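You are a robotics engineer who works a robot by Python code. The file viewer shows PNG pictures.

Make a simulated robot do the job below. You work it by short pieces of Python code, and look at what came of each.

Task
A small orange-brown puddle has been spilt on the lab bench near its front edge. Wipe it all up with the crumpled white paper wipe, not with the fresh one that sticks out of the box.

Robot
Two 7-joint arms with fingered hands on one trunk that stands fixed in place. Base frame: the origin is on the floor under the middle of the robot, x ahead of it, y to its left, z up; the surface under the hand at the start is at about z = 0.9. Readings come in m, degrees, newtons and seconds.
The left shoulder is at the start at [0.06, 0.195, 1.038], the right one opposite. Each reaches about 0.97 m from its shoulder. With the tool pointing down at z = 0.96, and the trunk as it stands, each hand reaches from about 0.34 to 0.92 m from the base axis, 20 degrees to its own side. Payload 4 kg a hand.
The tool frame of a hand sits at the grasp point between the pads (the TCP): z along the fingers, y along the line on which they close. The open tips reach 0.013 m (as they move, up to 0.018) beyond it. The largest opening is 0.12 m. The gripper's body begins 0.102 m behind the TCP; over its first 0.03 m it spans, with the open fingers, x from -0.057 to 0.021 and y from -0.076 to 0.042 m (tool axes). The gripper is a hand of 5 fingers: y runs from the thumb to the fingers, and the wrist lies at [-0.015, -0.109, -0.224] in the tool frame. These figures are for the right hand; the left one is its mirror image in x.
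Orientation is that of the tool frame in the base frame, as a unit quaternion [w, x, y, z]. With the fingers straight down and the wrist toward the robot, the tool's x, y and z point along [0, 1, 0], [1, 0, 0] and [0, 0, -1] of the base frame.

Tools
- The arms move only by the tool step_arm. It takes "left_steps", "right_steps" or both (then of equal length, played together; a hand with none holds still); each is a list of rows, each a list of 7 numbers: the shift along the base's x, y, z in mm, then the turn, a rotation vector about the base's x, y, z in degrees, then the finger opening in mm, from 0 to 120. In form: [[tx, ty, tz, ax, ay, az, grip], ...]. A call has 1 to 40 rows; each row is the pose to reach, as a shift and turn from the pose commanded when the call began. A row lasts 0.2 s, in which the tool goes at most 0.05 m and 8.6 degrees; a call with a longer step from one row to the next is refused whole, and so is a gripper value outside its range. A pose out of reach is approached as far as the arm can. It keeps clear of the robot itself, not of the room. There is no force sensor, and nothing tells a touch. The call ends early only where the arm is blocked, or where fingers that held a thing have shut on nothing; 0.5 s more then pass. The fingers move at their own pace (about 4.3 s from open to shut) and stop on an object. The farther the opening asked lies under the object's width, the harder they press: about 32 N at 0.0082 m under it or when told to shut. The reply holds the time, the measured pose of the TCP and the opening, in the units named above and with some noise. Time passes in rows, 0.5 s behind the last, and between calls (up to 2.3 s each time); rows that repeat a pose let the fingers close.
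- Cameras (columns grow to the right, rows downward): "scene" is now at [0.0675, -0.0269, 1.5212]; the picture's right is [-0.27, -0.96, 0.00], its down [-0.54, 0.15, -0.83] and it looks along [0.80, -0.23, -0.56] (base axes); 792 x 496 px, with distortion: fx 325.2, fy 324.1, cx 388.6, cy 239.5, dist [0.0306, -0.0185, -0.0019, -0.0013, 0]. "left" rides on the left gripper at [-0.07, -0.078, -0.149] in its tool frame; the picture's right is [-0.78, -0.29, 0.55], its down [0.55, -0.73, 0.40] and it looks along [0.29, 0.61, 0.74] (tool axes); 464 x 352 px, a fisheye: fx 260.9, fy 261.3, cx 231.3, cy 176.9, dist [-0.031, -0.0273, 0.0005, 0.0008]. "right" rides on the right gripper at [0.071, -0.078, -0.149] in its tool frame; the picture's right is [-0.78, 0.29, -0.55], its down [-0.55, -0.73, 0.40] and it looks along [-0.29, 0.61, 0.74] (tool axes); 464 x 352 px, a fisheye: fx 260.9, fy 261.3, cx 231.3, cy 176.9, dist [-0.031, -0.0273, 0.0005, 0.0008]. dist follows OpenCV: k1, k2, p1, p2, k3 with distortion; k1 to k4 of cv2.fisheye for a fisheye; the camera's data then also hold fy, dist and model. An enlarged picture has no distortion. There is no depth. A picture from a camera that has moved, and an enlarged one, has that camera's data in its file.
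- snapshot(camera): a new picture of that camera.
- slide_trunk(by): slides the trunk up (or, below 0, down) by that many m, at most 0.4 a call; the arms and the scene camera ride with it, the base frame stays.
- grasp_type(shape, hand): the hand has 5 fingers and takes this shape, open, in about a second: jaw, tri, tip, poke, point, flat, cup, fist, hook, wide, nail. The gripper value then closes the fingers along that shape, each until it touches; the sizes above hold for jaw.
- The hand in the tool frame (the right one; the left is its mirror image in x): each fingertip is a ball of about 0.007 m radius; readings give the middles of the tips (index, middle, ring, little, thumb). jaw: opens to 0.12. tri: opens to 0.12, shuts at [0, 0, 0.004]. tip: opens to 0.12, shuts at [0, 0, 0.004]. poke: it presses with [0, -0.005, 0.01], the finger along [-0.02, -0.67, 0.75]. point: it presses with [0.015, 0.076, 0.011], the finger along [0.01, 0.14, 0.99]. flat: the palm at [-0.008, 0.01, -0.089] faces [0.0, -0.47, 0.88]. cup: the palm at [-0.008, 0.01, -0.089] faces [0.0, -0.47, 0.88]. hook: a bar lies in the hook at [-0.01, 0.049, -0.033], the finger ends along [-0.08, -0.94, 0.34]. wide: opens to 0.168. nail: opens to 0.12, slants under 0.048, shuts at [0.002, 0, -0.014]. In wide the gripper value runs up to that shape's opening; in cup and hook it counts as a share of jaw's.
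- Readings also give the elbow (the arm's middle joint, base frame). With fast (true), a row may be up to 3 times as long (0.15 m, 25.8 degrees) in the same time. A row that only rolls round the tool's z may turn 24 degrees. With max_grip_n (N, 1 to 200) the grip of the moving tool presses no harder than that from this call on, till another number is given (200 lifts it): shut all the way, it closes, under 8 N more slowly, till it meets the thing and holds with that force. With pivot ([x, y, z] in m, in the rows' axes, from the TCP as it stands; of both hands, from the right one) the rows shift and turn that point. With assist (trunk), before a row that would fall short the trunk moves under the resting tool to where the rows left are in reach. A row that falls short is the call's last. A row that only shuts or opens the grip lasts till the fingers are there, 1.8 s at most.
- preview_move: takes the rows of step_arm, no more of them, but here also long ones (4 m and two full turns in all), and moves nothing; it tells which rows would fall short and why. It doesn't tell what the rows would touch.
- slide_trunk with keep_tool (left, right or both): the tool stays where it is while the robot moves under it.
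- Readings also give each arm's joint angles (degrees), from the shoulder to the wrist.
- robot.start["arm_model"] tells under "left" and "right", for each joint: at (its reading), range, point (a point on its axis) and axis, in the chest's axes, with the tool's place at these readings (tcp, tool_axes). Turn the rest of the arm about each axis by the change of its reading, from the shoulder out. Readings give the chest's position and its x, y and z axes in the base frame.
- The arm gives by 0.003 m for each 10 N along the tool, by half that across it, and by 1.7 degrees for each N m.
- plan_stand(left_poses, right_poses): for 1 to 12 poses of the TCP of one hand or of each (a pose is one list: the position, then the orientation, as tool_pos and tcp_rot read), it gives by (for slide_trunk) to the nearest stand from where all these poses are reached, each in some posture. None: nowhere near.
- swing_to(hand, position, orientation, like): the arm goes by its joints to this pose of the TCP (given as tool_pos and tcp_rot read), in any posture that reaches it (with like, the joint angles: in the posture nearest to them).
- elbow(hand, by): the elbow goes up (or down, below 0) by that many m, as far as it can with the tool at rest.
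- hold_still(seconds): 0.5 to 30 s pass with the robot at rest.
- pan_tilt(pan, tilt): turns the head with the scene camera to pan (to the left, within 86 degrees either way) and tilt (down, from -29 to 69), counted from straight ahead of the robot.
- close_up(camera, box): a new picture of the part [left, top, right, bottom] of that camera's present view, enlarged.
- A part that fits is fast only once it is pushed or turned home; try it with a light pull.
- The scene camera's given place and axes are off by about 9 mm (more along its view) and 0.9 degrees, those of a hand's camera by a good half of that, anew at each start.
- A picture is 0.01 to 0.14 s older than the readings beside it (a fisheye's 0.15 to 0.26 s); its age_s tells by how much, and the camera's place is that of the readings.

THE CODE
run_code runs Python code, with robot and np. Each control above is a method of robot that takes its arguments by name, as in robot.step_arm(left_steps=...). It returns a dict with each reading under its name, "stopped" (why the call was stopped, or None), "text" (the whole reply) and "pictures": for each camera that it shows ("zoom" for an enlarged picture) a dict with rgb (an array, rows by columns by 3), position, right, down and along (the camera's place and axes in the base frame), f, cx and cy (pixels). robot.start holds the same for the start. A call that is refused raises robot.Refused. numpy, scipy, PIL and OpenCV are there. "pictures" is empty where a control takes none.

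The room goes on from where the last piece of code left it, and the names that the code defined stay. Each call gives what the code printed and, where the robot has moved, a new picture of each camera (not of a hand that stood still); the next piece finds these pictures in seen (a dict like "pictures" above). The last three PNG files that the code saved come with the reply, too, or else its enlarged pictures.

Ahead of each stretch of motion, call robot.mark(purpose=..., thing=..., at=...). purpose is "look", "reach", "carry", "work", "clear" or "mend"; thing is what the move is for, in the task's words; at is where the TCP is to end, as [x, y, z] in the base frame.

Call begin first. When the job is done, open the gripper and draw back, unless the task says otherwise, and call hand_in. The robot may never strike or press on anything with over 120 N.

Request:
begin()

```text
The code runs in /workdir/runs/start0.
t: 0.0
left_tool_pos: [0.4861, 0.2455, 1.1782]
left_tcp_rot: [-0.001, 0.707, 0.708, 0.0]
left_grip_width: 0.1194
left_shape: jaw
left_fingertips: [[-0.0061, 0.0675, 0.0046], [0.011, 0.0668, 0.0048], [0.029, 0.0677, -0.0005], [0.043, 0.0694, -0.0181], [-0.0003, -0.0665, 0.002]]
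left_joint angles: [-1.0, -13.1, 16.7, 112.2, -29.7, 51.9, 24.2]
left_elbow: [0.0135, 0.3071, 1.3708]
right_tool_pos: [0.6366, -0.1902, 1.136]
right_tcp_rot: [-0.001, 0.707, 0.708, -0.001]
right_grip_width: 0.1195
right_shape: jaw
right_fingertips: [[0.0067, 0.0679, 0.0049], [-0.0118, 0.0669, 0.0049], [-0.0281, 0.0685, -0.0001], [-0.0432, 0.0693, -0.0176], [-0.0002, -0.0678, 0.0021]]
right_joint angles: [-15.4, 12.4, 3.4, 94.6, -39.0, 47.3, 32.2]
right_elbow: [0.1668, -0.278, 1.3637]
trunk travel left (down, up): [-0.46, 0.13]
chest position: [0.0011, 0.0005, 1.0371]
chest axes: [[1.0, -0.0002, -0.0013], [0.0002, 1.0, -0.0001], [0.0013, 0.0001, 1.0]]
head pan, tilt: [-15.9, 33.8]
at 0 s; pictures: scene, right, left
```

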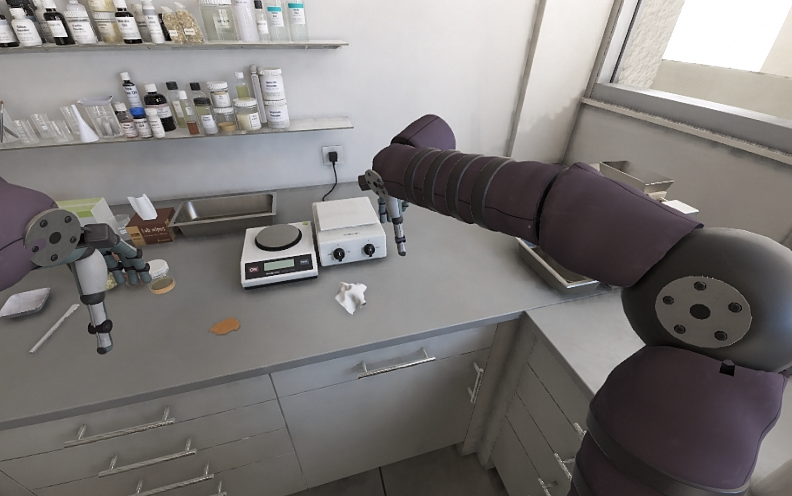

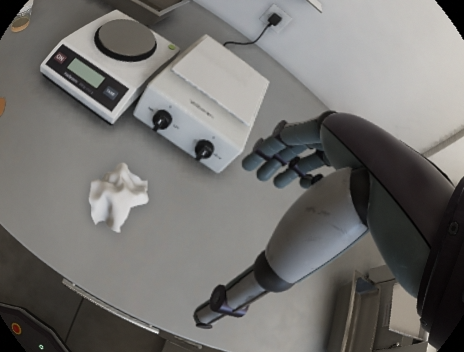

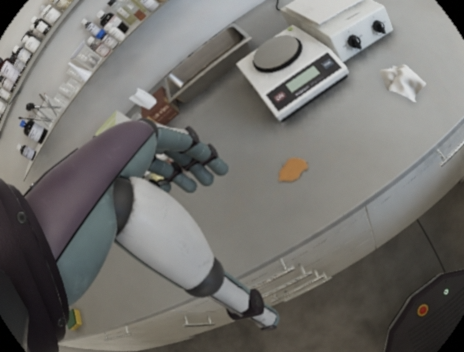

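```python
import cv2
from PIL import Image
S=robot.start
print(S.keys())
for k,p in S['pictures'].items():
    print(k,{a:(b if a!='rgb' else b.shape) for a,b in p.items()})
z1=robot.close_up(camera='scene',box=[190,250,390,375])
z2=robot.close_up(camera='right',box=[70,150,170,245])
z3=robot.close_up(camera='left',box=[260,50,440,200])
for z in (z1,z2,z3):
    print({a:(b if a!='rgb' else b.shape) for a,b in z['pictures']['zoom'].items()})
print(S['arm_model'])
```

```text
dict_keys(['stopped', 'text', 't', 'left_tool_pos', 'left_tcp_rot', 'left_grip_width', 'left_shape', 'left_fingertips', 'left_joint angles', 'left_elbow', 'right_tool_pos', 'right_tcp_rot', 'right_grip_width', 'right_shape', 'right_fingertips', 'right_joint angles', 'right_elbow', 'trunk travel left (down, up)', 'chest position', 'chest axes', 'head pan, tilt', 'pictures', 'arm_model'])
scene {'position': array([ 0.0675, -0.0269,  1.5212]), 'right': array([-2.735e-01, -9.619e-01,  5.000e-04]), 'down': array([-0.5368,  0.1522, -0.8298]), 'along': array([ 0.7981, -0.2272, -0.558 ]), 'f': 325.2, 'cx': 388.6, 'cy': 239.5, 'fy': 324.1, 'dist': array([ 0.0306, -0.0185, -0.0019, -0.0013,  0.    ]), 'model': 'radial', 'age_s': 0.033, 'rgb': (496, 792, 3)}
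right {'position': array([ 0.5593, -0.1197,  1.2845]), 'right': array([ 0.2935, -0.7838,  0.5473]), 'down': array([-0.7349, -0.5511, -0.3952]), 'along': array([ 0.6114, -0.2862, -0.7377]), 'f': 260.9, 'cx': 231.3, 'cy': 176.9, 'fy': 261.3, 'dist': array([-0.031 , -0.0273,  0.0005,  0.0008]), 'model': 'fisheye', 'age_s': 0.176, 'rgb': (352, 464, 3)}
left {'position': array([0.4083, 0.1743, 1.3268]), 'right': array([-0.2937, -0.7843, -0.5465]), 'down': array([-0.7353,  0.5506, -0.3951]), 'along': array([ 0.6107,  0.2859, -0.7383]), 'f': 260.9, 'cx': 231.3, 'cy': 176.9, 'fy': 261.3, 'dist': array([-0.031 , -0.0273,  0.0005,  0.0008]), 'model': 'fisheye', 'age_s': 0.22, 'rgb': (352, 464, 3)}
{'position': array([ 0.0675, -0.0269,  1.5212]), 'right': array([-2.735e-01, -9.619e-01,  5.000e-04]), 'down': array([-0.5368,  0.1522, -0.8298]), 'along': array([ 0.7981, -0.2272, -0.558 ]), 'f': 1295.0, 'cx': 784.1, 'cy': -42.2, 'age_s': 0.033, 'rgb': (498, 792, 3)}
{'position': array([ 0.5593, -0.1197,  1.2845]), 'right': array([ 0.2935, -0.7838,  0.5473]), 'down': array([-0.7349, -0.5511, -0.3952]), 'along': array([ 0.6114, -0.2862, -0.7377]), 'f': 905.9, 'cx': 681.6, 'cy': 143.1, 'age_s': 0.176, 'rgb': (464, 464, 3)}
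{'position': array([0.4083, 0.1743, 1.3268]), 'right': array([-0.2937, -0.7843, -0.5465]), 'down': array([-0.7353,  0.5506, -0.3951]), 'along': array([ 0.6107,  0.2859, -0.7383]), 'f': 388.8, 'cx': -43.3, 'cy': 362.3, 'age_s': 0.22, 'rgb': (464, 464, 3)}
{'left': {'at': [-0.96, -13.09, 16.74, 112.2, -29.73, 51.91, 24.19], 'range': [[-129.0, 129.0], [-84.0, 118.0], [-147.0, 147.0], [2.0, 147.0], [-164.0, 164.0], [-115.0, 115.0], [-172.0, 172.0]], 'point': [[0.0589, 0.1375, -0.1557], [0.0587, 0.1945, 0.0004], [0.0346, 0.2302, 0.0969], [0.0134, 0.3054, 0.3338], [0.1256, 0.2777, 0.3634], [0.3741, 0.2592, 0.3652], [0.4163, 0.2592, 0.3094]], 'axis': [[-0.0012, 0.3428, 0.9394], [0.0172, 0.9393, -0.3427], [0.2276, -0.3374, -0.9134], [0.2968, 0.9174, -0.265], [-0.9447, 0.3227, 0.0591], [0.3271, 0.9121, 0.2472], [-0.6031, 0.0001, 0.7977]], 'slides': [False, False, False, False, False, False, False], 'tcp': [0.483, 0.2442, 0.1417], 'tool_axes': [[0.0002, 1.0, 0.0001], [1.0, -0.0002, 0.0016], [0.0016, 0.0001, -1.0]]}, 'right': {'at': [-15.36, 12.37, 3.42, 94.59, -38.96, 47.28, 32.19], 'range': [[-129.0, 129.0], [-84.0, 118.0], [-147.0, 147.0], [2.0, 147.0], [-164.0, 164.0], [-115.0, 115.0], [-172.0, 172.0]], 'point': [[0.0589, -0.1378, -0.1558], [0.0587, -0.1948, 0.0003], [0.0804, -0.2246, 0.0994], [0.1659, -0.2801, 0.3271], [0.2788, -0.2453, 0.3432], [0.5241, -0.206, 0.324], [0.5663, -0.206, 0.2682]], 'axis': [[0.0012, 0.343, -0.9393], [-0.2652, 0.9058, 0.3304], [0.2054, -0.2818, 0.9373], [-0.321, 0.8853, 0.3365], [0.9051, 0.3914, -0.1662], [-0.4249, 0.8464, -0.3211], [0.603, 0.0001, -0.7978]], 'slides': [False, False, False, False, False, False, False], 'tcp': [0.633, -0.191, 0.1005], 'tool_axes': [[0.0001, 1.0, 0.0002], [1.0, -0.0001, 0.0015], [0.0015, 0.0002, -1.0]]}}
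at 0 s; pictures: 002_zoom.png, 003_zoom.png, 004_zoom.png
```

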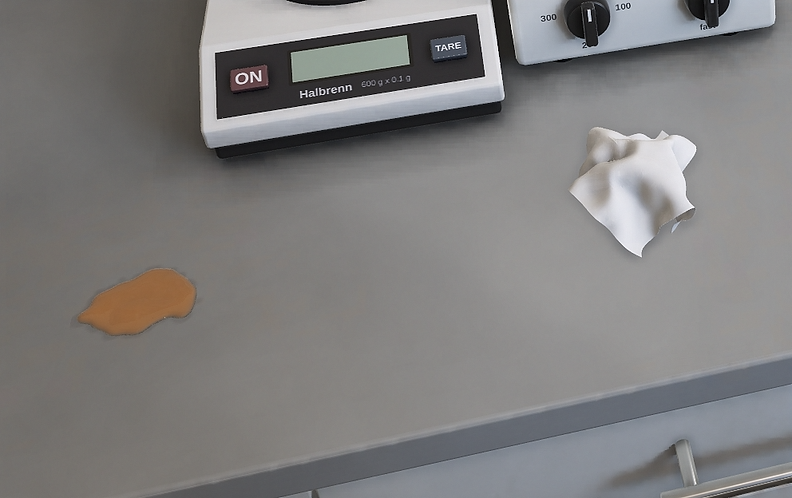

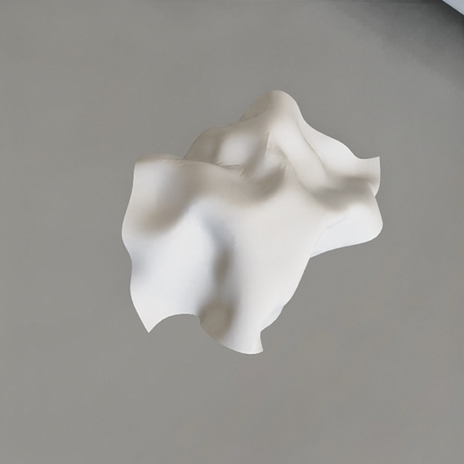

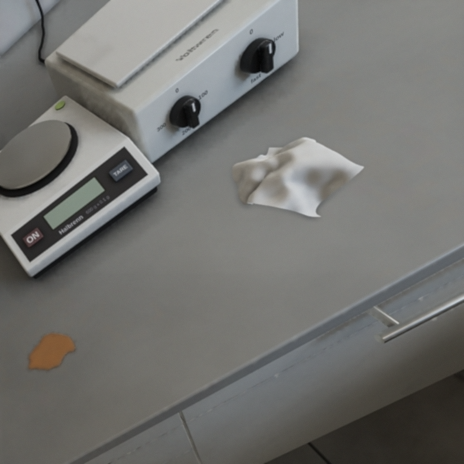

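```python
def ray(p,u,v):
    fx=p['f'];fy=p.get('fy',fx)
    K=np.array([[fx,0,p['cx']],[0,fy,p['cy']],[0,0,1.]])
    pt=np.array([[[u,v]]],float)
    m=p.get('model')
    if m=='fisheye': x,y=cv2.fisheye.undistortPoints(pt,K,np.array(p['dist'],float).reshape(4,1))[0,0]
    elif m=='radial': x,y=cv2.undistortPoints(pt,K,np.array(p['dist'],float))[0,0]
    else: x,y=(u-p['cx'])/fx,(v-p['cy'])/fy
    d=x*np.array(p['right'])+y*np.array(p['down'])+np.array(p['along'])
    return np.array(p['position'],float),d/np.linalg.norm(d)
def onz(p,u,v,z):
    o,d=ray(p,u,v); return o+d*(z-o[2])/d[2]
def tri(obs):
    A=np.zeros((3,3));b=np.zeros(3);R=[]
    for p,u,v in obs:
        o,d=ray(p,u,v);M=np.eye(3)-np.outer(d,d);A+=M;b+=M@o;R.append((o,M))
    X=np.linalg.solve(A,b)
    return X.round(4),[round(float(np.linalg.norm(M@(X-o))),4) for o,M in R]
def proj(p,X):
    q=np.array(X,float)-p['position'];c=np.array([q@p['right'],q@p['down'],q@p['along']])
    fx=p['f'];fy=p.get('fy',fx)
    K=np.array([[fx,0,p['cx']],[0,fy,p['cy']],[0,0,1.]])
    m=p.get('model')
    if m=='fisheye': return cv2.fisheye.projectPoints(c.reshape(1,1,3),np.zeros(3),np.zeros(3),K,np.array(p['dist'],float).reshape(4,1))[0][0,0]
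    if m=='radial': return cv2.projectPoints(c.reshape(1,1,3),np.zeros(3),np.zeros(3),K,np.array(p['dist'],float))[0][0,0]
    return np.array([fx*c[0]/c[2]+p['cx'],fy*c[1]/c[2]+p['cy']])
def zoom(cam,box): return robot.close_up(camera=cam,box=box)['pictures']['zoom']
Z1,Z2,Z3=[z['pictures']['zoom'] for z in (z1,z2,z3)]
ps=zoom('scene',[195,302,261,350])
pl=zoom('left',[268,146,318,196])
ws=zoom('scene',[318,272,388,324])
wl=zoom('left',[375,55,435,112])
def pmask(p):
    a=p['rgb'].astype(int);m=((a[...,0]-a[...,2])>45)&(a[...,0]>a[...,1]+15)
    n,l,st,ce=cv2.connectedComponentsWithStats(m.astype(np.uint8))
    i=1+np.argmax(st[1:,4]);return l==i,ce[i]
m1,c1=pmask(ps);m2,c2=pmask(pl)
print(c1,c2,tri([(ps,*c1),(pl,*c2)]))
for p,m in((ps,m1),(pl,m2)):
    cs=cv2.findContours(m.astype(np.uint8),cv2.RETR_EXTERNAL,cv2.CHAIN_APPROX_NONE)[0][0][:,0]
    P=np.array([onz(p,u,v,0.9) for u,v in cs]);print(P.min(0),P.max(0),P.mean(0))
Image.fromarray(ws['rgb']).save('a.png');Image.fromarray(wl['rgb']).save('b.png');Image.fromarray(ps['rgb']).save('c.png')
```

```text
[370.7492118  251.13941002] [225.41425989 223.36989477] (array([0.6926, 0.2096, 0.8997]), [0.0068, 0.0068])
[0.67419301 0.17394577 0.9       ] [0.72488869 0.2402247  0.9       ] [0.6980858  0.20587795 0.9       ]
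[0.66430014 0.18542163 0.9       ] [0.71224761 0.24868944 0.9       ] [0.68665213 0.21530359 0.9       ]
at 0 s; pictures: a.png, b.png, c.png
```

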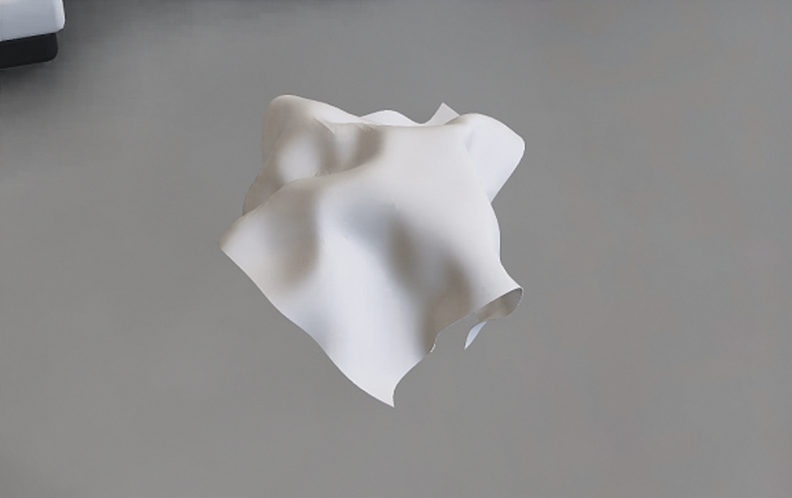

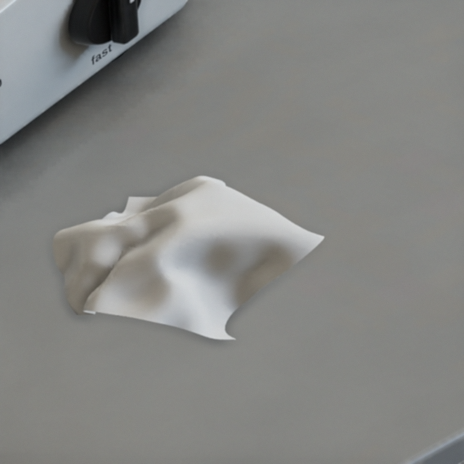

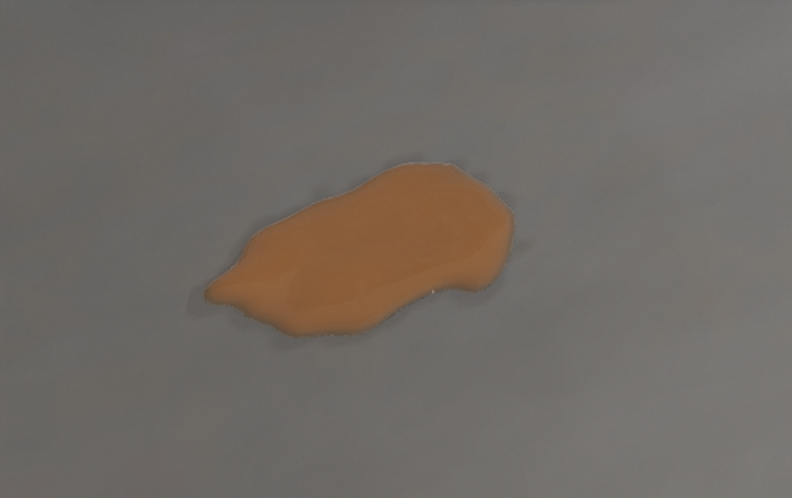

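```python
F={'A':[(393,406),(235,339),(148,332)],'B':[(522,289),(324,237),(262,351)],'C':[(220,246),(85,312),(135,163)],'D':[(443,102),(128,197),(379,157)],'E':[(283,96),(58,233),(278,91)]}
for k,v in F.items():
    o=[(ws,*v[0]),(wl,*v[1]),(Z2,*v[2])]
    print(k,tri(o),tri(o[1:]),tri([o[0],o[2]]))
R0=S['pictures']['right'];L0=S['pictures']['left'];S0=S['pictures']['scene']
for n,(u,v) in {'balFL':(218,158),'balFR':(502,113),'hpFL':(522,68),'hpFR':(775,30),'edge1':(130,497),'edge2':(790,355)}.items(): print(n,onz(Z1,u,v,0.9).round(3))
for u,v in [(135,163),(122,235),(148,332),(215,335),(262,351),(310,258),(382,228),(379,157),(278,91),(195,135),(250,200)]: print(u,v,onz(Z2,u,v,0.915).round(3))
br=zoom('right',[30,30,150,135]); bl=zoom('left',[255,45,355,130]); bs=zoom('scene',[235,215,395,300])
for n,p in zip('abc',(br,bl,bs)): Image.fromarray(p['rgb']).resize((p['rgb'].shape[1]*2,p['rgb'].shape[0]*2),Image.LANCZOS).save(n+'.png')
```

```text
A (array([ 0.6616, -0.0972,  0.8802]), [0.0065, 0.0061, 0.0017]) (array([ 0.6629, -0.0977,  0.8691]), [0.0001, 0.0001]) (array([ 0.6569, -0.0989,  0.8937]), [0.0001, 0.0001])
B (array([ 0.6664, -0.1361,  0.9098]), [0.0061, 0.0059, 0.0011]) (array([ 0.6679, -0.1377,  0.8993]), [0.0007, 0.0007]) (array([ 0.6619, -0.1365,  0.9224]), [0.0002, 0.0002])
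C (array([ 0.7092, -0.0576,  0.905 ]), [0.0077, 0.0064, 0.0024]) (array([ 0.7109, -0.0564,  0.8951]), [0.0004, 0.0004]) (array([ 0.6998, -0.061 ,  0.9229]), [0.0001, 0.0001])
D (array([ 0.7802, -0.1344,  0.8793]), [0.0075, 0.0064, 0.0012]) (array([ 0.783 , -0.1349,  0.8691]), [0.0013, 0.0013]) (array([ 0.7677, -0.1343,  0.8995]), [0.001, 0.001])
E (array([ 0.7669, -0.0836,  0.9053]), [0.0079, 0.0066, 0.0015]) (array([ 0.7686, -0.0821,  0.8972]), [0.0018, 0.0018]) (array([ 0.7548, -0.0856,  0.9249]), [0.0015, 0.0015])
balFL [0.823 0.169 0.9  ]
balFR [ 0.817 -0.026  0.9  ]
hpFL [ 0.866 -0.046  0.9  ]
hpFR [ 0.859 -0.245  0.9  ]
edge1 [0.557 0.194 0.9  ]
edge2 [ 0.551 -0.168  0.9  ]
135 163 [ 0.703 -0.06   0.915]
122 235 [ 0.677 -0.073  0.915]
148 332 [ 0.652 -0.1    0.915]
215 335 [ 0.661 -0.119  0.915]
262 351 [ 0.664 -0.137  0.915]
310 258 [ 0.704 -0.132  0.915]
382 228 [ 0.732 -0.15   0.915]
379 157 [ 0.76  -0.133  0.915]
278 91 [ 0.761 -0.083  0.915]
195 135 [ 0.725 -0.069  0.915]
250 200 [ 0.713 -0.101  0.915]
at 0 s; pictures: a.png, b.png, c.png
```

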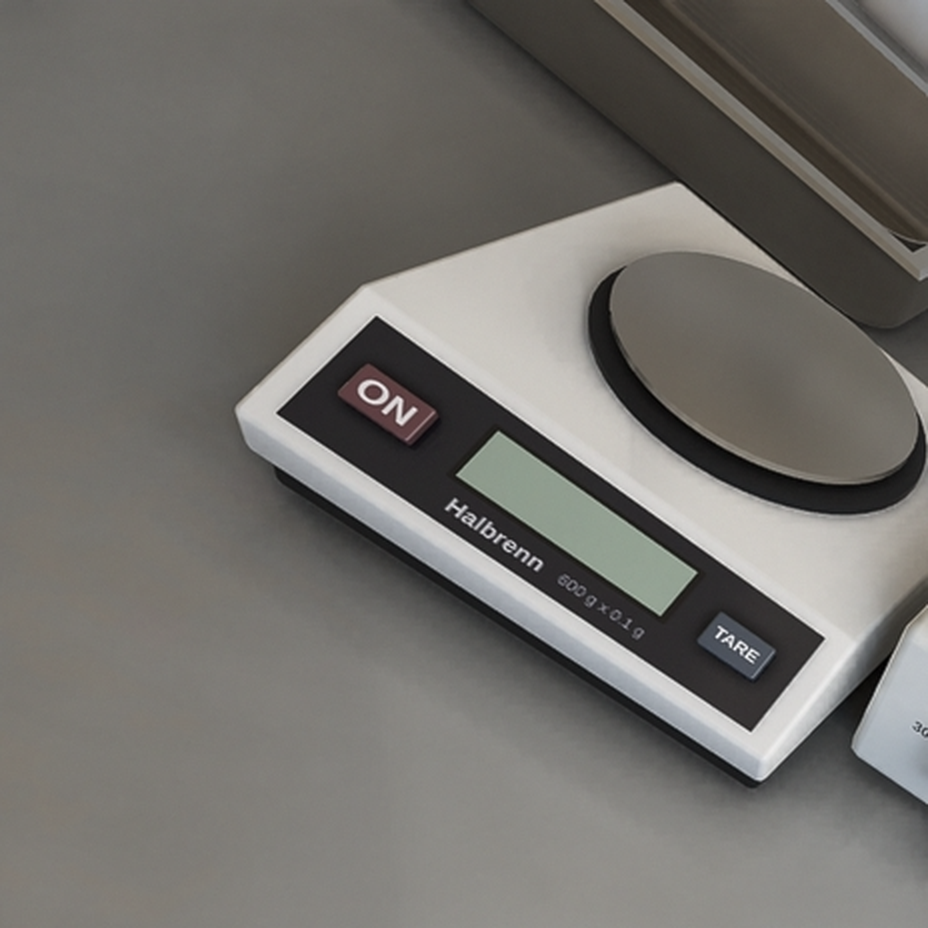

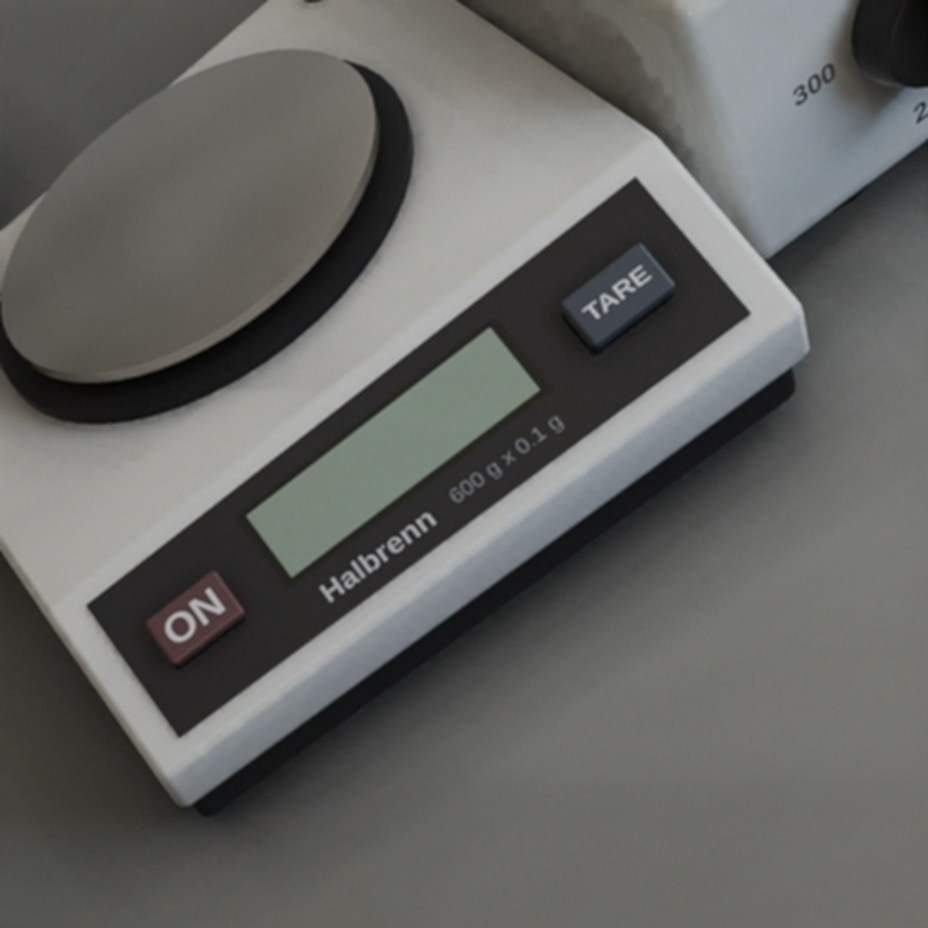

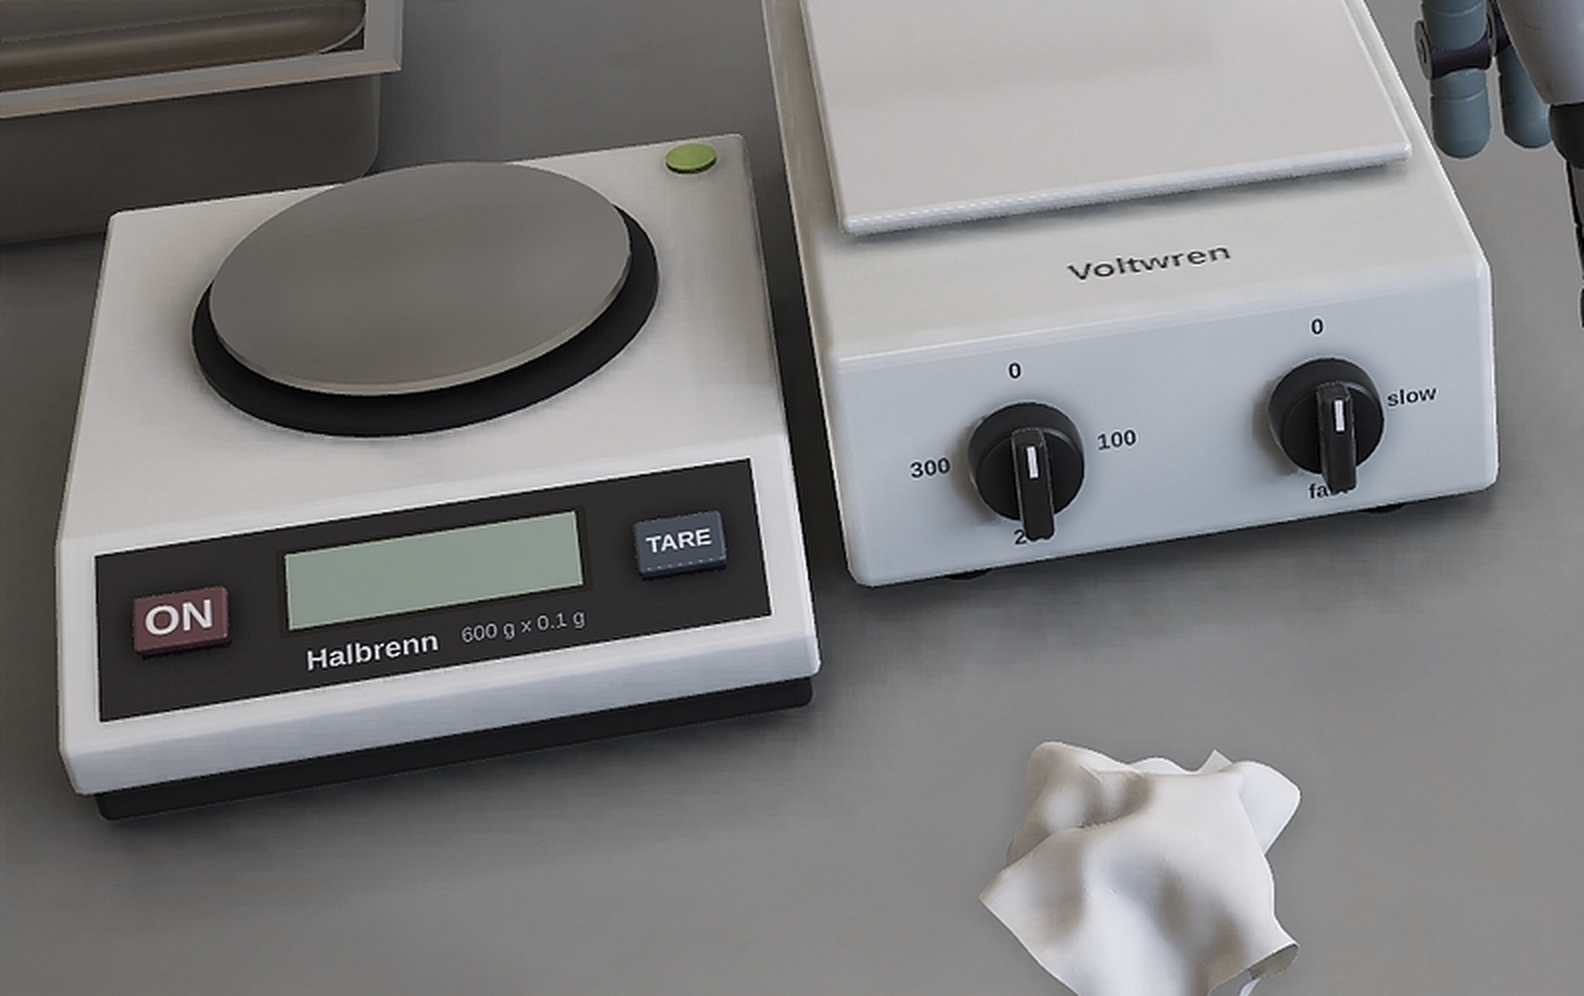

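```python
from scipy.spatial.transform import Rotation as Rot
from PIL import ImageDraw
def Rq(q): return Rot.from_quat([q[1],q[2],q[3],q[0]]).as_matrix()
def tips(r,h): return np.array(r[h+'_tool_pos'])+np.array(r[h+'_fingertips'])@Rq(r[h+'_tcp_rot']).T
fsr=zoom('scene',[360,190,440,265]); fsl=zoom('scene',[70,255,170,360])
fr=zoom('right',[180,130,340,340]); fl=zoom('left',[140,130,300,340])
def ann(p,pts,s=2,rad=0.007):
    im=Image.fromarray(p['rgb']).resize((p['rgb'].shape[1]*s,p['rgb'].shape[0]*s),Image.LANCZOS);d=ImageDraw.Draw(im)
    for X in pts:
        u,v=(proj(p,X)+0.5)*s; r=rad*p['f']/((X-p['position'])@p['along'])*s
        d.ellipse([u-r,v-r,u+r,v+r],outline='red');d.ellipse([u-1,v-1,u+1,v+1],fill='red')
    return im
def cat(ims):
    W=sum(i.width for i in ims);H=max(i.height for i in ims);o=Image.new('RGB',(W,H));x=0
    for i in ims:o.paste(i,(x,0));x+=i.width
    return o
cat([ann(fsr,tips(S,'right')),ann(fsl,tips(S,'left'))]).save('a.png')
cat([ann(fr,tips(S,'right')),ann(fl,tips(S,'left'))]).save('b.png')
for p,h in((fsr,'right'),(fsl,'left'),(fr,'right'),(fl,'left')): print(p['rgb'].shape,[(proj(p,X)*2).round() for X in tips(S,h)])
```

```text
(498, 792, 3) [array([505., 420.]), array([608., 408.]), array([693., 367.]), array([775., 267.]), array([773., 836.])]
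(498, 792, 3) [array([1003.,  256.]), array([886., 278.]), array([749., 270.]), array([603., 197.]), array([621., 895.])]
(464, 464, 3) [array([359., 134.]), array([417., 180.]), array([481., 203.]), array([578., 207.]), array([161., 796.])]
(464, 464, 3) [array([477., 136.]), array([422., 179.]), array([351., 209.]), array([253., 208.]), array([681., 800.])]
at 0 s; pictures: b.png
```

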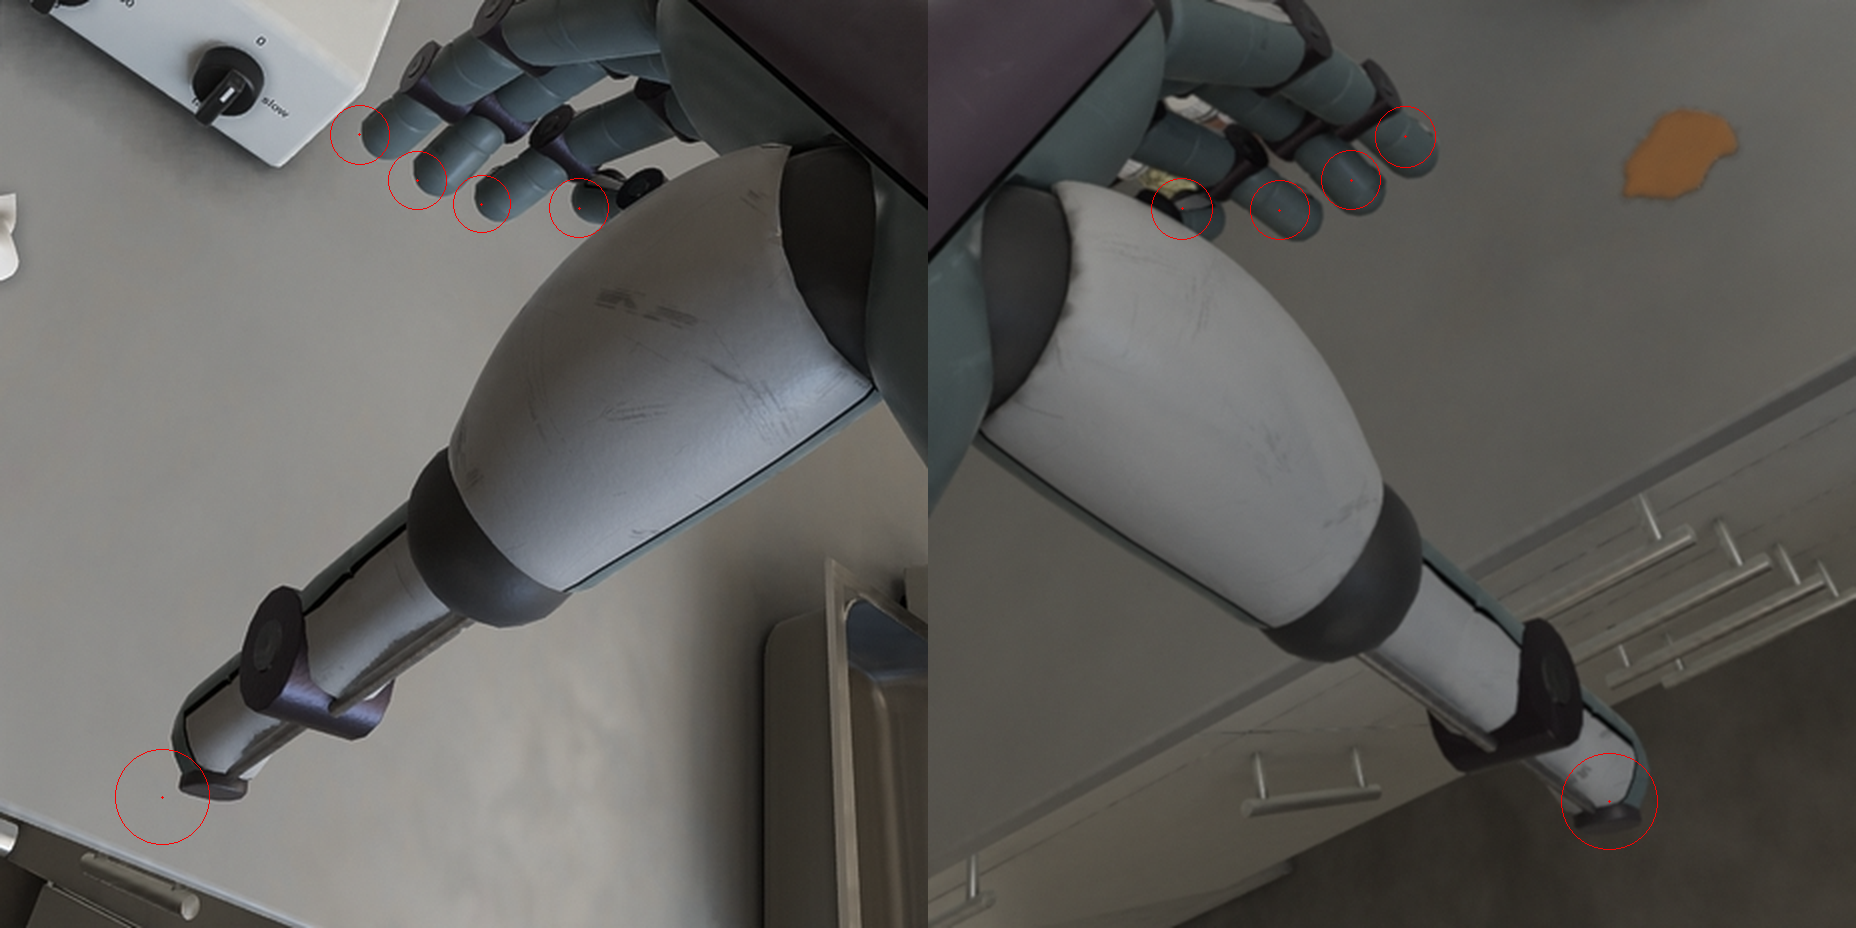

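```python
ann(fsr,tips(S,'right')).save('a.png');ann(fsl,tips(S,'left')).save('b.png')
```

```text
at 0 s; pictures: a.png, b.png
```

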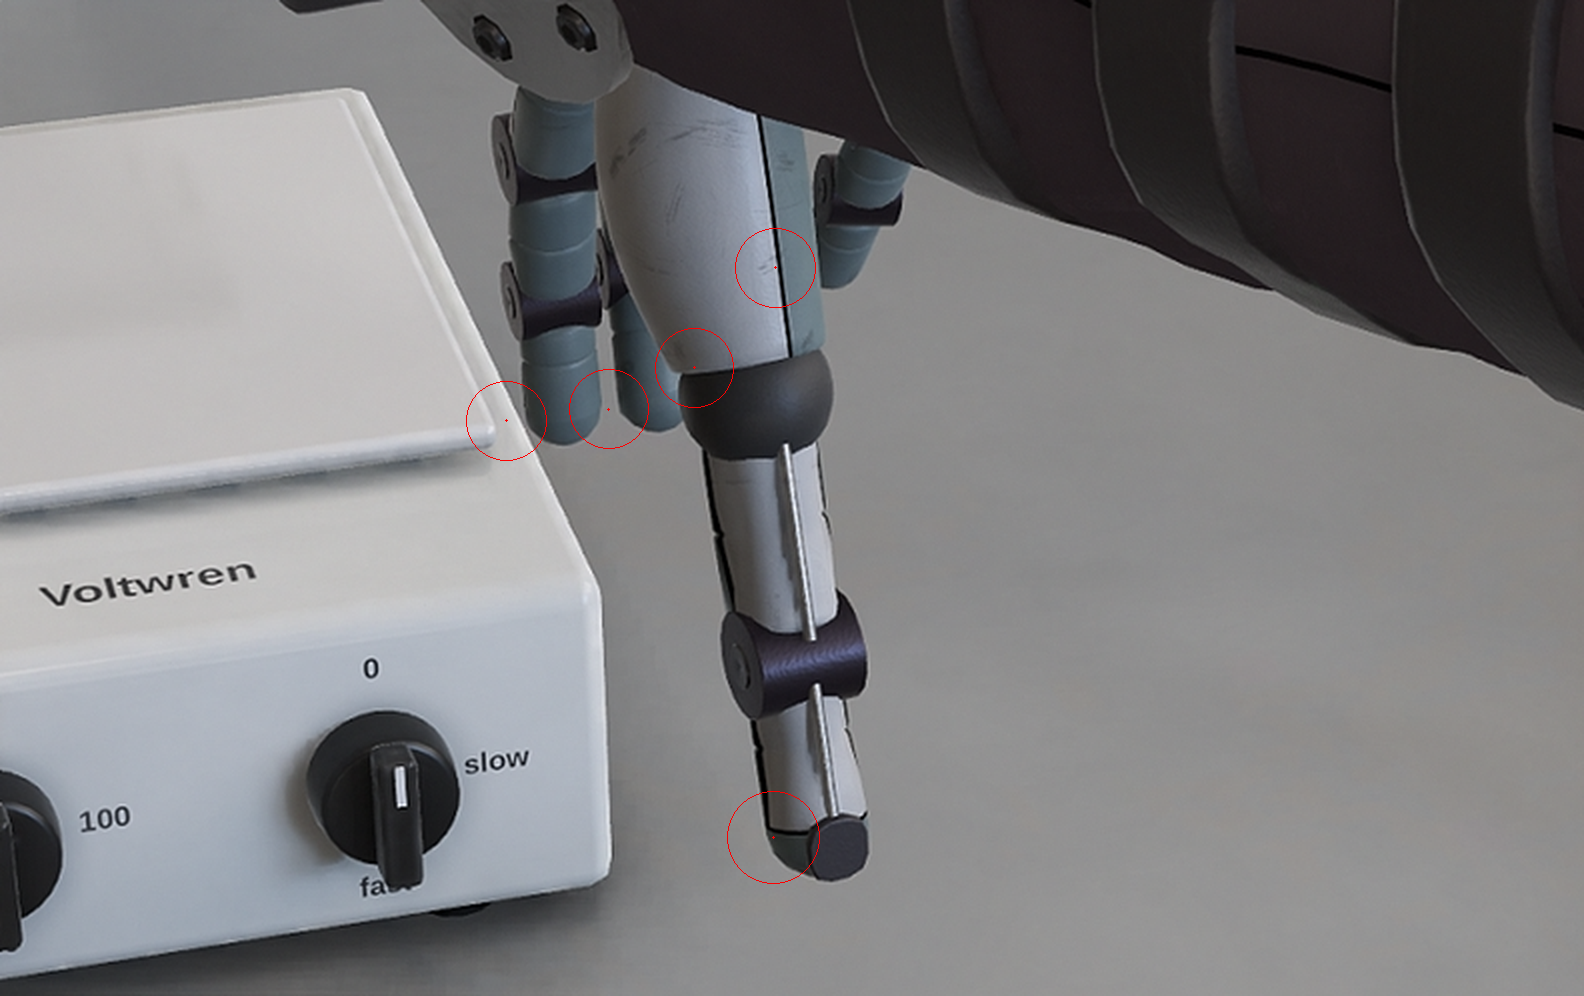

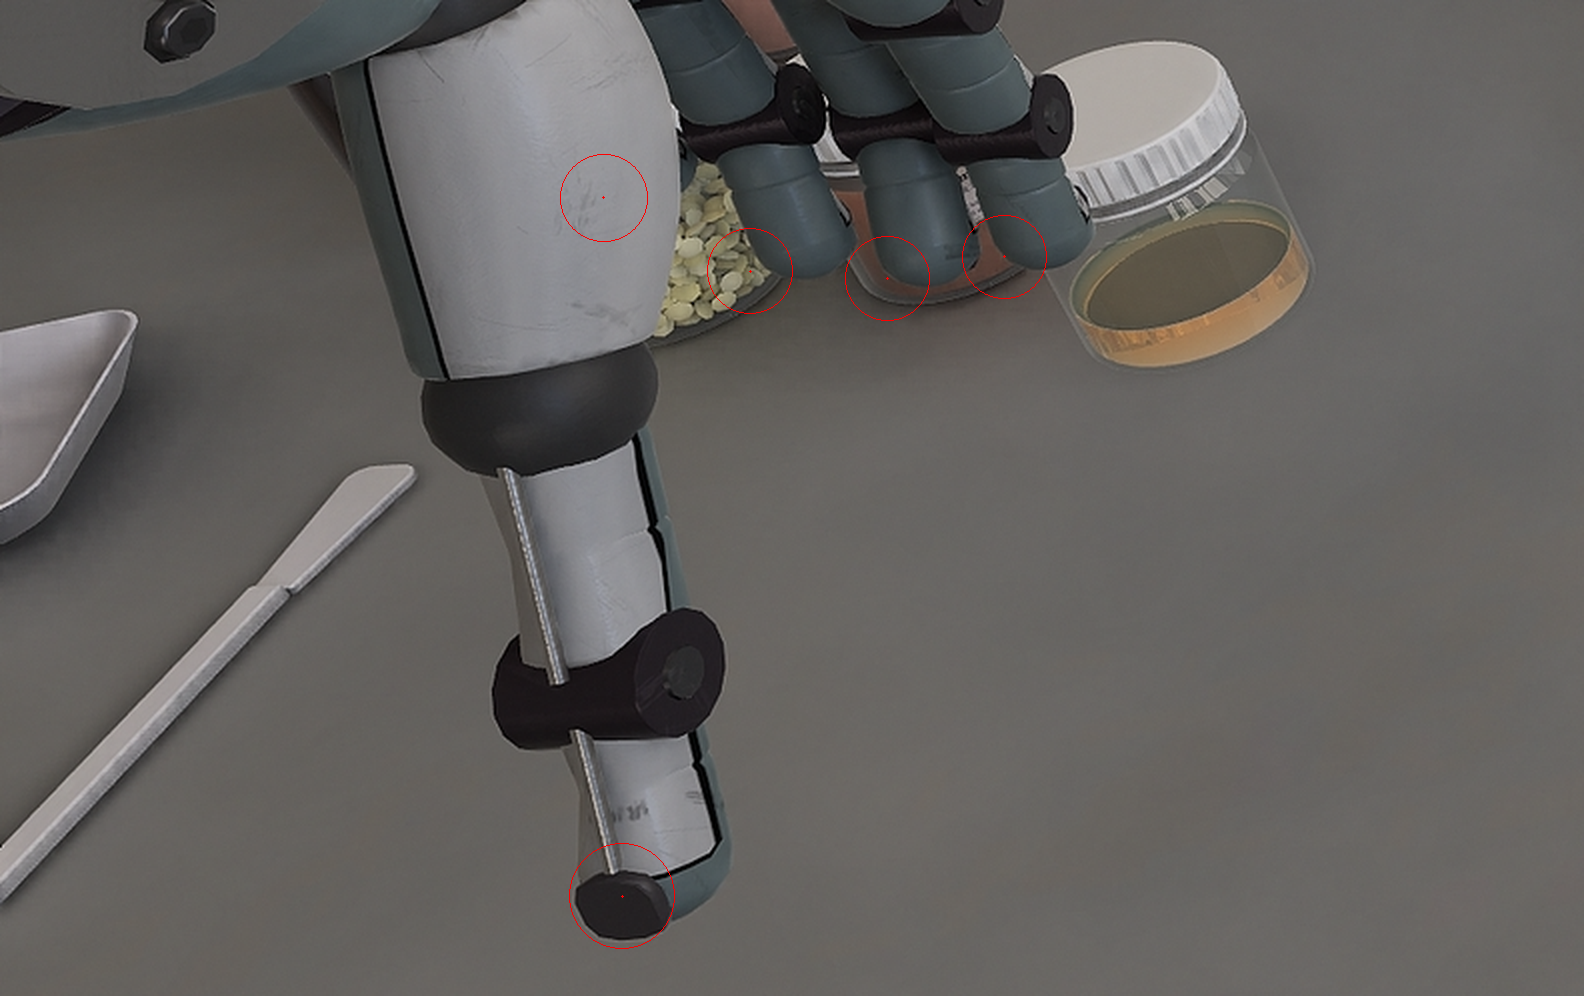

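```python
from scipy.optimize import least_squares
def corr(p,x):
    A=np.array([p['right'],p['down'],p['along']],float).T
    B=A@Rot.from_rotvec(x[3:]).as_matrix()
    q=dict(p);q['position']=np.array(p['position'])+A@x[:3];q['right'],q['down'],q['along']=B.T
    return q
h=lambda u,v:(u/2-0.25,v/2-0.25)
TR,TL=tips(S,'right'),tips(S,'left')
known=[]
for p,c,T,obs in ((fsr,0,TR,{0:(562,408),1:(655,395),3:(838,258),4:(815,830)}),(fsl,0,TL,{0:(1040,222),1:(926,240),2:(803,232),4:(655,868)}),
  (fr,1,TR,{0:(388,133),1:(440,170),2:(502,197),3:(594,203),4:(213,752)}),(fl,2,TL,{0:(484,151),1:(430,188),2:(367,214),3:(274,218),4:(680,785)})):
    for i,uv in obs.items(): known.append((p,c,h(*uv),T[i],0.003 if i==4 else 0.0012))
feat={}
for k,v in {'pTL':[(376,317),(87,605),(95,556)],'pTR':[(825,637),(637,177),(750,459)],'pBR':[(753,732),(751,314),(771,614)],'pBL':[(276,413),(180,737),(100,721)],
 'lTL':[(499,430),(247,516),(285,555)],'lTR':[(697,573),(491,327),(575,512)],'lBR':[(661,615),(540,390),(583,584)],'lBL':[(457,474),(292,577),(289,630)]}.items():
    feat[k]=[(br,1,h(*v[0]),.0005),(bl,2,h(*v[1]),.0005),(bs,0,h(*v[2]),.0005)]
for k,v in {'bL':[(277,480),(203,817),(106,822)],'bR':[(755,790),(795,397),(812,706)]}.items():
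    feat[k]=[(br,1,h(*v[0]),.002),(bl,2,h(*v[1]),.002),(bs,0,h(*v[2]),.002)]
for k,v in F.items():
    s=.003 if k=='E' else .0007
    feat[k]=[(ws,0,v[0],s),(wl,2,v[1],s),(Z2,1,v[2],s)]
feat['pud']=[(ps,0,c1,.0005),(pl,2,c2,.0005)]
def BA():
    names=list(feat)
    X0=np.concatenate([tri([(p,*uv) for p,c,uv,s in feat[k]])[0] for k in names])
    def err(p,x,uv,X,s):
        q=corr(p,x);o,d=ray(q,*uv);e=X-o;return (e-d*(e@d))/s
    def res(w):
        C=w[:18].reshape(3,6);X=w[18:].reshape(-1,3);r=[]
        r+=[C[0]/np.array([.005,.005,.008,.009,.009,.009])]
        for c in(1,2): r+=[C[c]/np.array([.003,.003,.005,.0055,.0055,.0055])]
        for p,c,uv,P,s in known: r.append(err(p,C[c],uv,P,s))
        for k,P in zip(names,X):
            for p,c,uv,s in feat[k]: r.append(err(p,C[c],uv,P,s))
        return np.concatenate(r)
    so=least_squares(res,np.r_[np.zeros(18),X0],x_scale=0.01)
    cov=np.linalg.inv(so.jac.T@so.jac);sd=np.sqrt(np.diag(cov))[18:].reshape(-1,3)
    C=so.x[:18].reshape(3,6);print(so.cost,C.round(4))
    X=dict(zip(names,so.x[18:].reshape(-1,3)))
    for k,s in zip(names,sd):print(k,X[k].round(4),s.round(4))
    return C,X
C,X=BA()
```

```text
20.50518789218389 [[-0.0037 -0.002   0.002  -0.0054 -0.0065 -0.013 ]
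 [-0.0053  0.001  -0.0063  0.0005 -0.0043  0.0051]
 [-0.0015 -0.0014 -0.0106  0.0046  0.0005 -0.0033]]
pTL [0.8524 0.1682 0.9603] [0.0039 0.0012 0.0034]
pTR [ 0.8525 -0.0097  0.9605] [0.0037 0.0008 0.0032]
pBR [ 0.8088 -0.0099  0.9372] [0.0033 0.0008 0.0033]
pBL [0.8076 0.1681 0.9383] [0.0035 0.0011 0.0034]
lTL [0.8448 0.1185 0.9567] [0.0037 0.001  0.0033]
lTR [0.8441 0.04   0.9571] [0.0036 0.0008 0.0032]
lBR [0.8241 0.0401 0.9465] [0.0035 0.0008 0.0033]
lBL [0.8242 0.1186 0.9464] [0.0036 0.0009 0.0033]
bL [0.809  0.1754 0.9024] [0.0048 0.002  0.005 ]
bR [ 0.8102 -0.0167  0.9003] [0.0048 0.0014 0.005 ]
A [ 0.6496 -0.0914  0.8983] [0.0024 0.001  0.0032]
B [ 0.6534 -0.1285  0.9288] [0.0024 0.0011 0.003 ]
C [ 0.6957 -0.0528  0.9223] [0.0026 0.0008 0.0032]
D [ 0.7616 -0.1258  0.9011] [0.0032 0.0012 0.0036]
E [ 0.7501 -0.0774  0.9244] [0.0052 0.0021 0.0061]
pud [0.6924 0.2115 0.8971] [0.003  0.0013 0.0037]
at 0 s; pictures: none, as the robot has not moved
```

```python
cw=[corr(ws,C[0]),corr(wl,C[2]),corr(Z2,C[1])]
for n,v in {'dent':[(400,250),(222,256),(222,268)],'dent2':[(445,310),(265,270),(215,320)],'dl':[(295,265),(148,290),(160,215)],'top':[(365,150),(165,218),(268,182)],'ridge':[(468,115),(205,178),(335,200)],'lobe':[(522,145),(222,182),(381,228)],'crease':[(318,176),(128,248),(218,166)]}.items():
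    print(n,tri([(p,*uv) for p,uv in zip(cw,v)]))
p=corr(ps,C[0]);cs=cv2.findContours(m1.astype(np.uint8),cv2.RETR_EXTERNAL,cv2.CHAIN_APPROX_NONE)[0][0][:,0]
PUD=np.array([onz(p,u,v,0.898) for u,v in cs]);print(PUD.min(0),PUD.max(0))
print('jar',onz(corr(fsl,C[0]),*h(1190,310),0.9),'spatula',onz(corr(fsl,C[0]),*h(410,470),0.9),onz(corr(S0,C[0]),30,352,0.9))
def ortho(p,x0,x1,y0,y1,z=0.898,s=2000):
    xs=np.arange(x1,x0,-1/s);ys=np.arange(y1,y0,-1/s)
    G=np.stack(np.broadcast_arrays(xs[:,None],ys[None,:],z),-1).reshape(-1,3)-p['position']
    c=G@np.array([p['right'],p['down'],p['along']]).T
    fx=p['f'];fy=p.get('fy',fx);K=np.array([[fx,0,p['cx']],[0,fy,p['cy']],[0,0,1.]]);m=p.get('model')
    if m=='fisheye': uv=cv2.fisheye.projectPoints(c.reshape(-1,1,3),np.zeros(3),np.zeros(3),K,np.array(p['dist'],float).reshape(4,1))[0][:,0]
    elif m=='radial': uv=cv2.projectPoints(c.reshape(-1,1,3),np.zeros(3),np.zeros(3),K,np.array(p['dist'],float))[0][:,0]
    else: uv=np.c_[fx*c[:,0]/c[:,2]+p['cx'],fy*c[:,1]/c[:,2]+p['cy']]
    uv=uv.reshape(len(xs),len(ys),2).astype(np.float32)
    return Image.fromarray(cv2.remap(p['rgb'],uv[...,0],uv[...,1],cv2.INTER_LINEAR))
ortho(corr(S0,C[0]),0.5,1.0,-0.3,0.65,s=1000).save('a.png')
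cat([ortho(q,0.62,0.80,-0.19,-0.01,z=0.92,s=2500) for q in cw]).save('b.png')
Rdown=np.array([[0,1,0],[1,0,0],[0,0,-1.]]).T
def quat(R): q=Rot.from_matrix(R).as_quat();return [q[3],q[0],q[1],q[2]]
p0=np.array(S['right_tool_pos'])
for yaw in (20,35,50):
    rows=[list((np.array(P)-p0)*1000)+[0,0,y,120] for P,y in (([.703,-.09,.98],0),([.703,-.09,.92],0),([.70,-.08,.97],0),([.69,.15,.96],yaw),([.69,.15,.92],yaw),([.69,.27,.92],yaw))]
    print(yaw,robot.preview_move(right_steps=rows)['text'])
p0=np.array(S['left_tool_pos'])
for yaw in (-20,-40):
    rows=[list((np.array(P)-p0)*1000)+[0,0,y,120] for P,y in (([.703,-.09,.98],yaw),([.703,-.09,.92],yaw),([.70,-.08,.97],yaw),([.69,.15,.96],0),([.69,.15,.92],0),([.69,.27,.92],0))]
    print('L',yaw,robot.preview_move(left_steps=rows)['text'])
```

```text
dent (array([ 0.6726, -0.0998,  0.9319]), [0.0008, 0.0002, 0.0007])
dent2 (array([ 0.6578, -0.1085,  0.9227]), [0.001, 0.0009, 0.0003])
dl (array([ 0.6804, -0.072 ,  0.9278]), [0.0016, 0.0019, 0.0005])
top (array([ 0.7044, -0.0961,  0.9414]), [0.0012, 0.0012, 0.0013])
ridge (array([ 0.7125, -0.1227,  0.9398]), [0.0028, 0.0008, 0.0033])
lobe (array([ 0.7241, -0.1428,  0.9142]), [0.0007, 0.0013, 0.0015])
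crease (array([ 0.7035, -0.0799,  0.9364]), [0.0024, 0.0013, 0.0019])
[0.66748578 0.18027485 0.898     ] [0.71764054 0.2460631  0.898     ]
jar [0.87816818 0.39354909 0.9       ] spatula [0.86107255 0.57968741 0.9       ] [0.71920037 0.61499061 0.9       ]
20 right hand would fall short: row 6 (row 6: the arm would meet the other arm; short by 0.014 m and 0.0 degrees; the last pose is in reach with the trunk moved by 0.05 m; with assist the robot looks for a place from which the rows are in reach)
right fingertips at the last pose, as now bent (base frame): [[0.749, 0.298, 0.916], [0.755, 0.282, 0.916], [0.762, 0.266, 0.921], [0.768, 0.253, 0.939], [0.625, 0.246, 0.919]]
35 every row is in reach
right fingertips at the last pose, as now bent (base frame): [[0.74, 0.313, 0.916], [0.749, 0.299, 0.916], [0.76, 0.285, 0.921], [0.769, 0.274, 0.939], [0.633, 0.231, 0.919]]
50 every row is in reach
right fingertips at the last pose, as now bent (base frame): [[0.727, 0.325, 0.916], [0.74, 0.314, 0.916], [0.753, 0.303, 0.921], [0.766, 0.295, 0.939], [0.645, 0.218, 0.919]]
L -20 every row is in reach
left fingertips at the last pose, as now bent (base frame): [[0.756, 0.263, 0.915], [0.756, 0.28, 0.915], [0.757, 0.297, 0.92], [0.758, 0.312, 0.938], [0.622, 0.269, 0.918]]
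L -40 every row is in reach
left fingertips at the last pose, as now bent (base frame): [[0.756, 0.263, 0.915], [0.756, 0.28, 0.915], [0.757, 0.297, 0.92], [0.758, 0.312, 0.938], [0.622, 0.269, 0.918]]
at 0 s; pictures: scene, a.png, b.png
```

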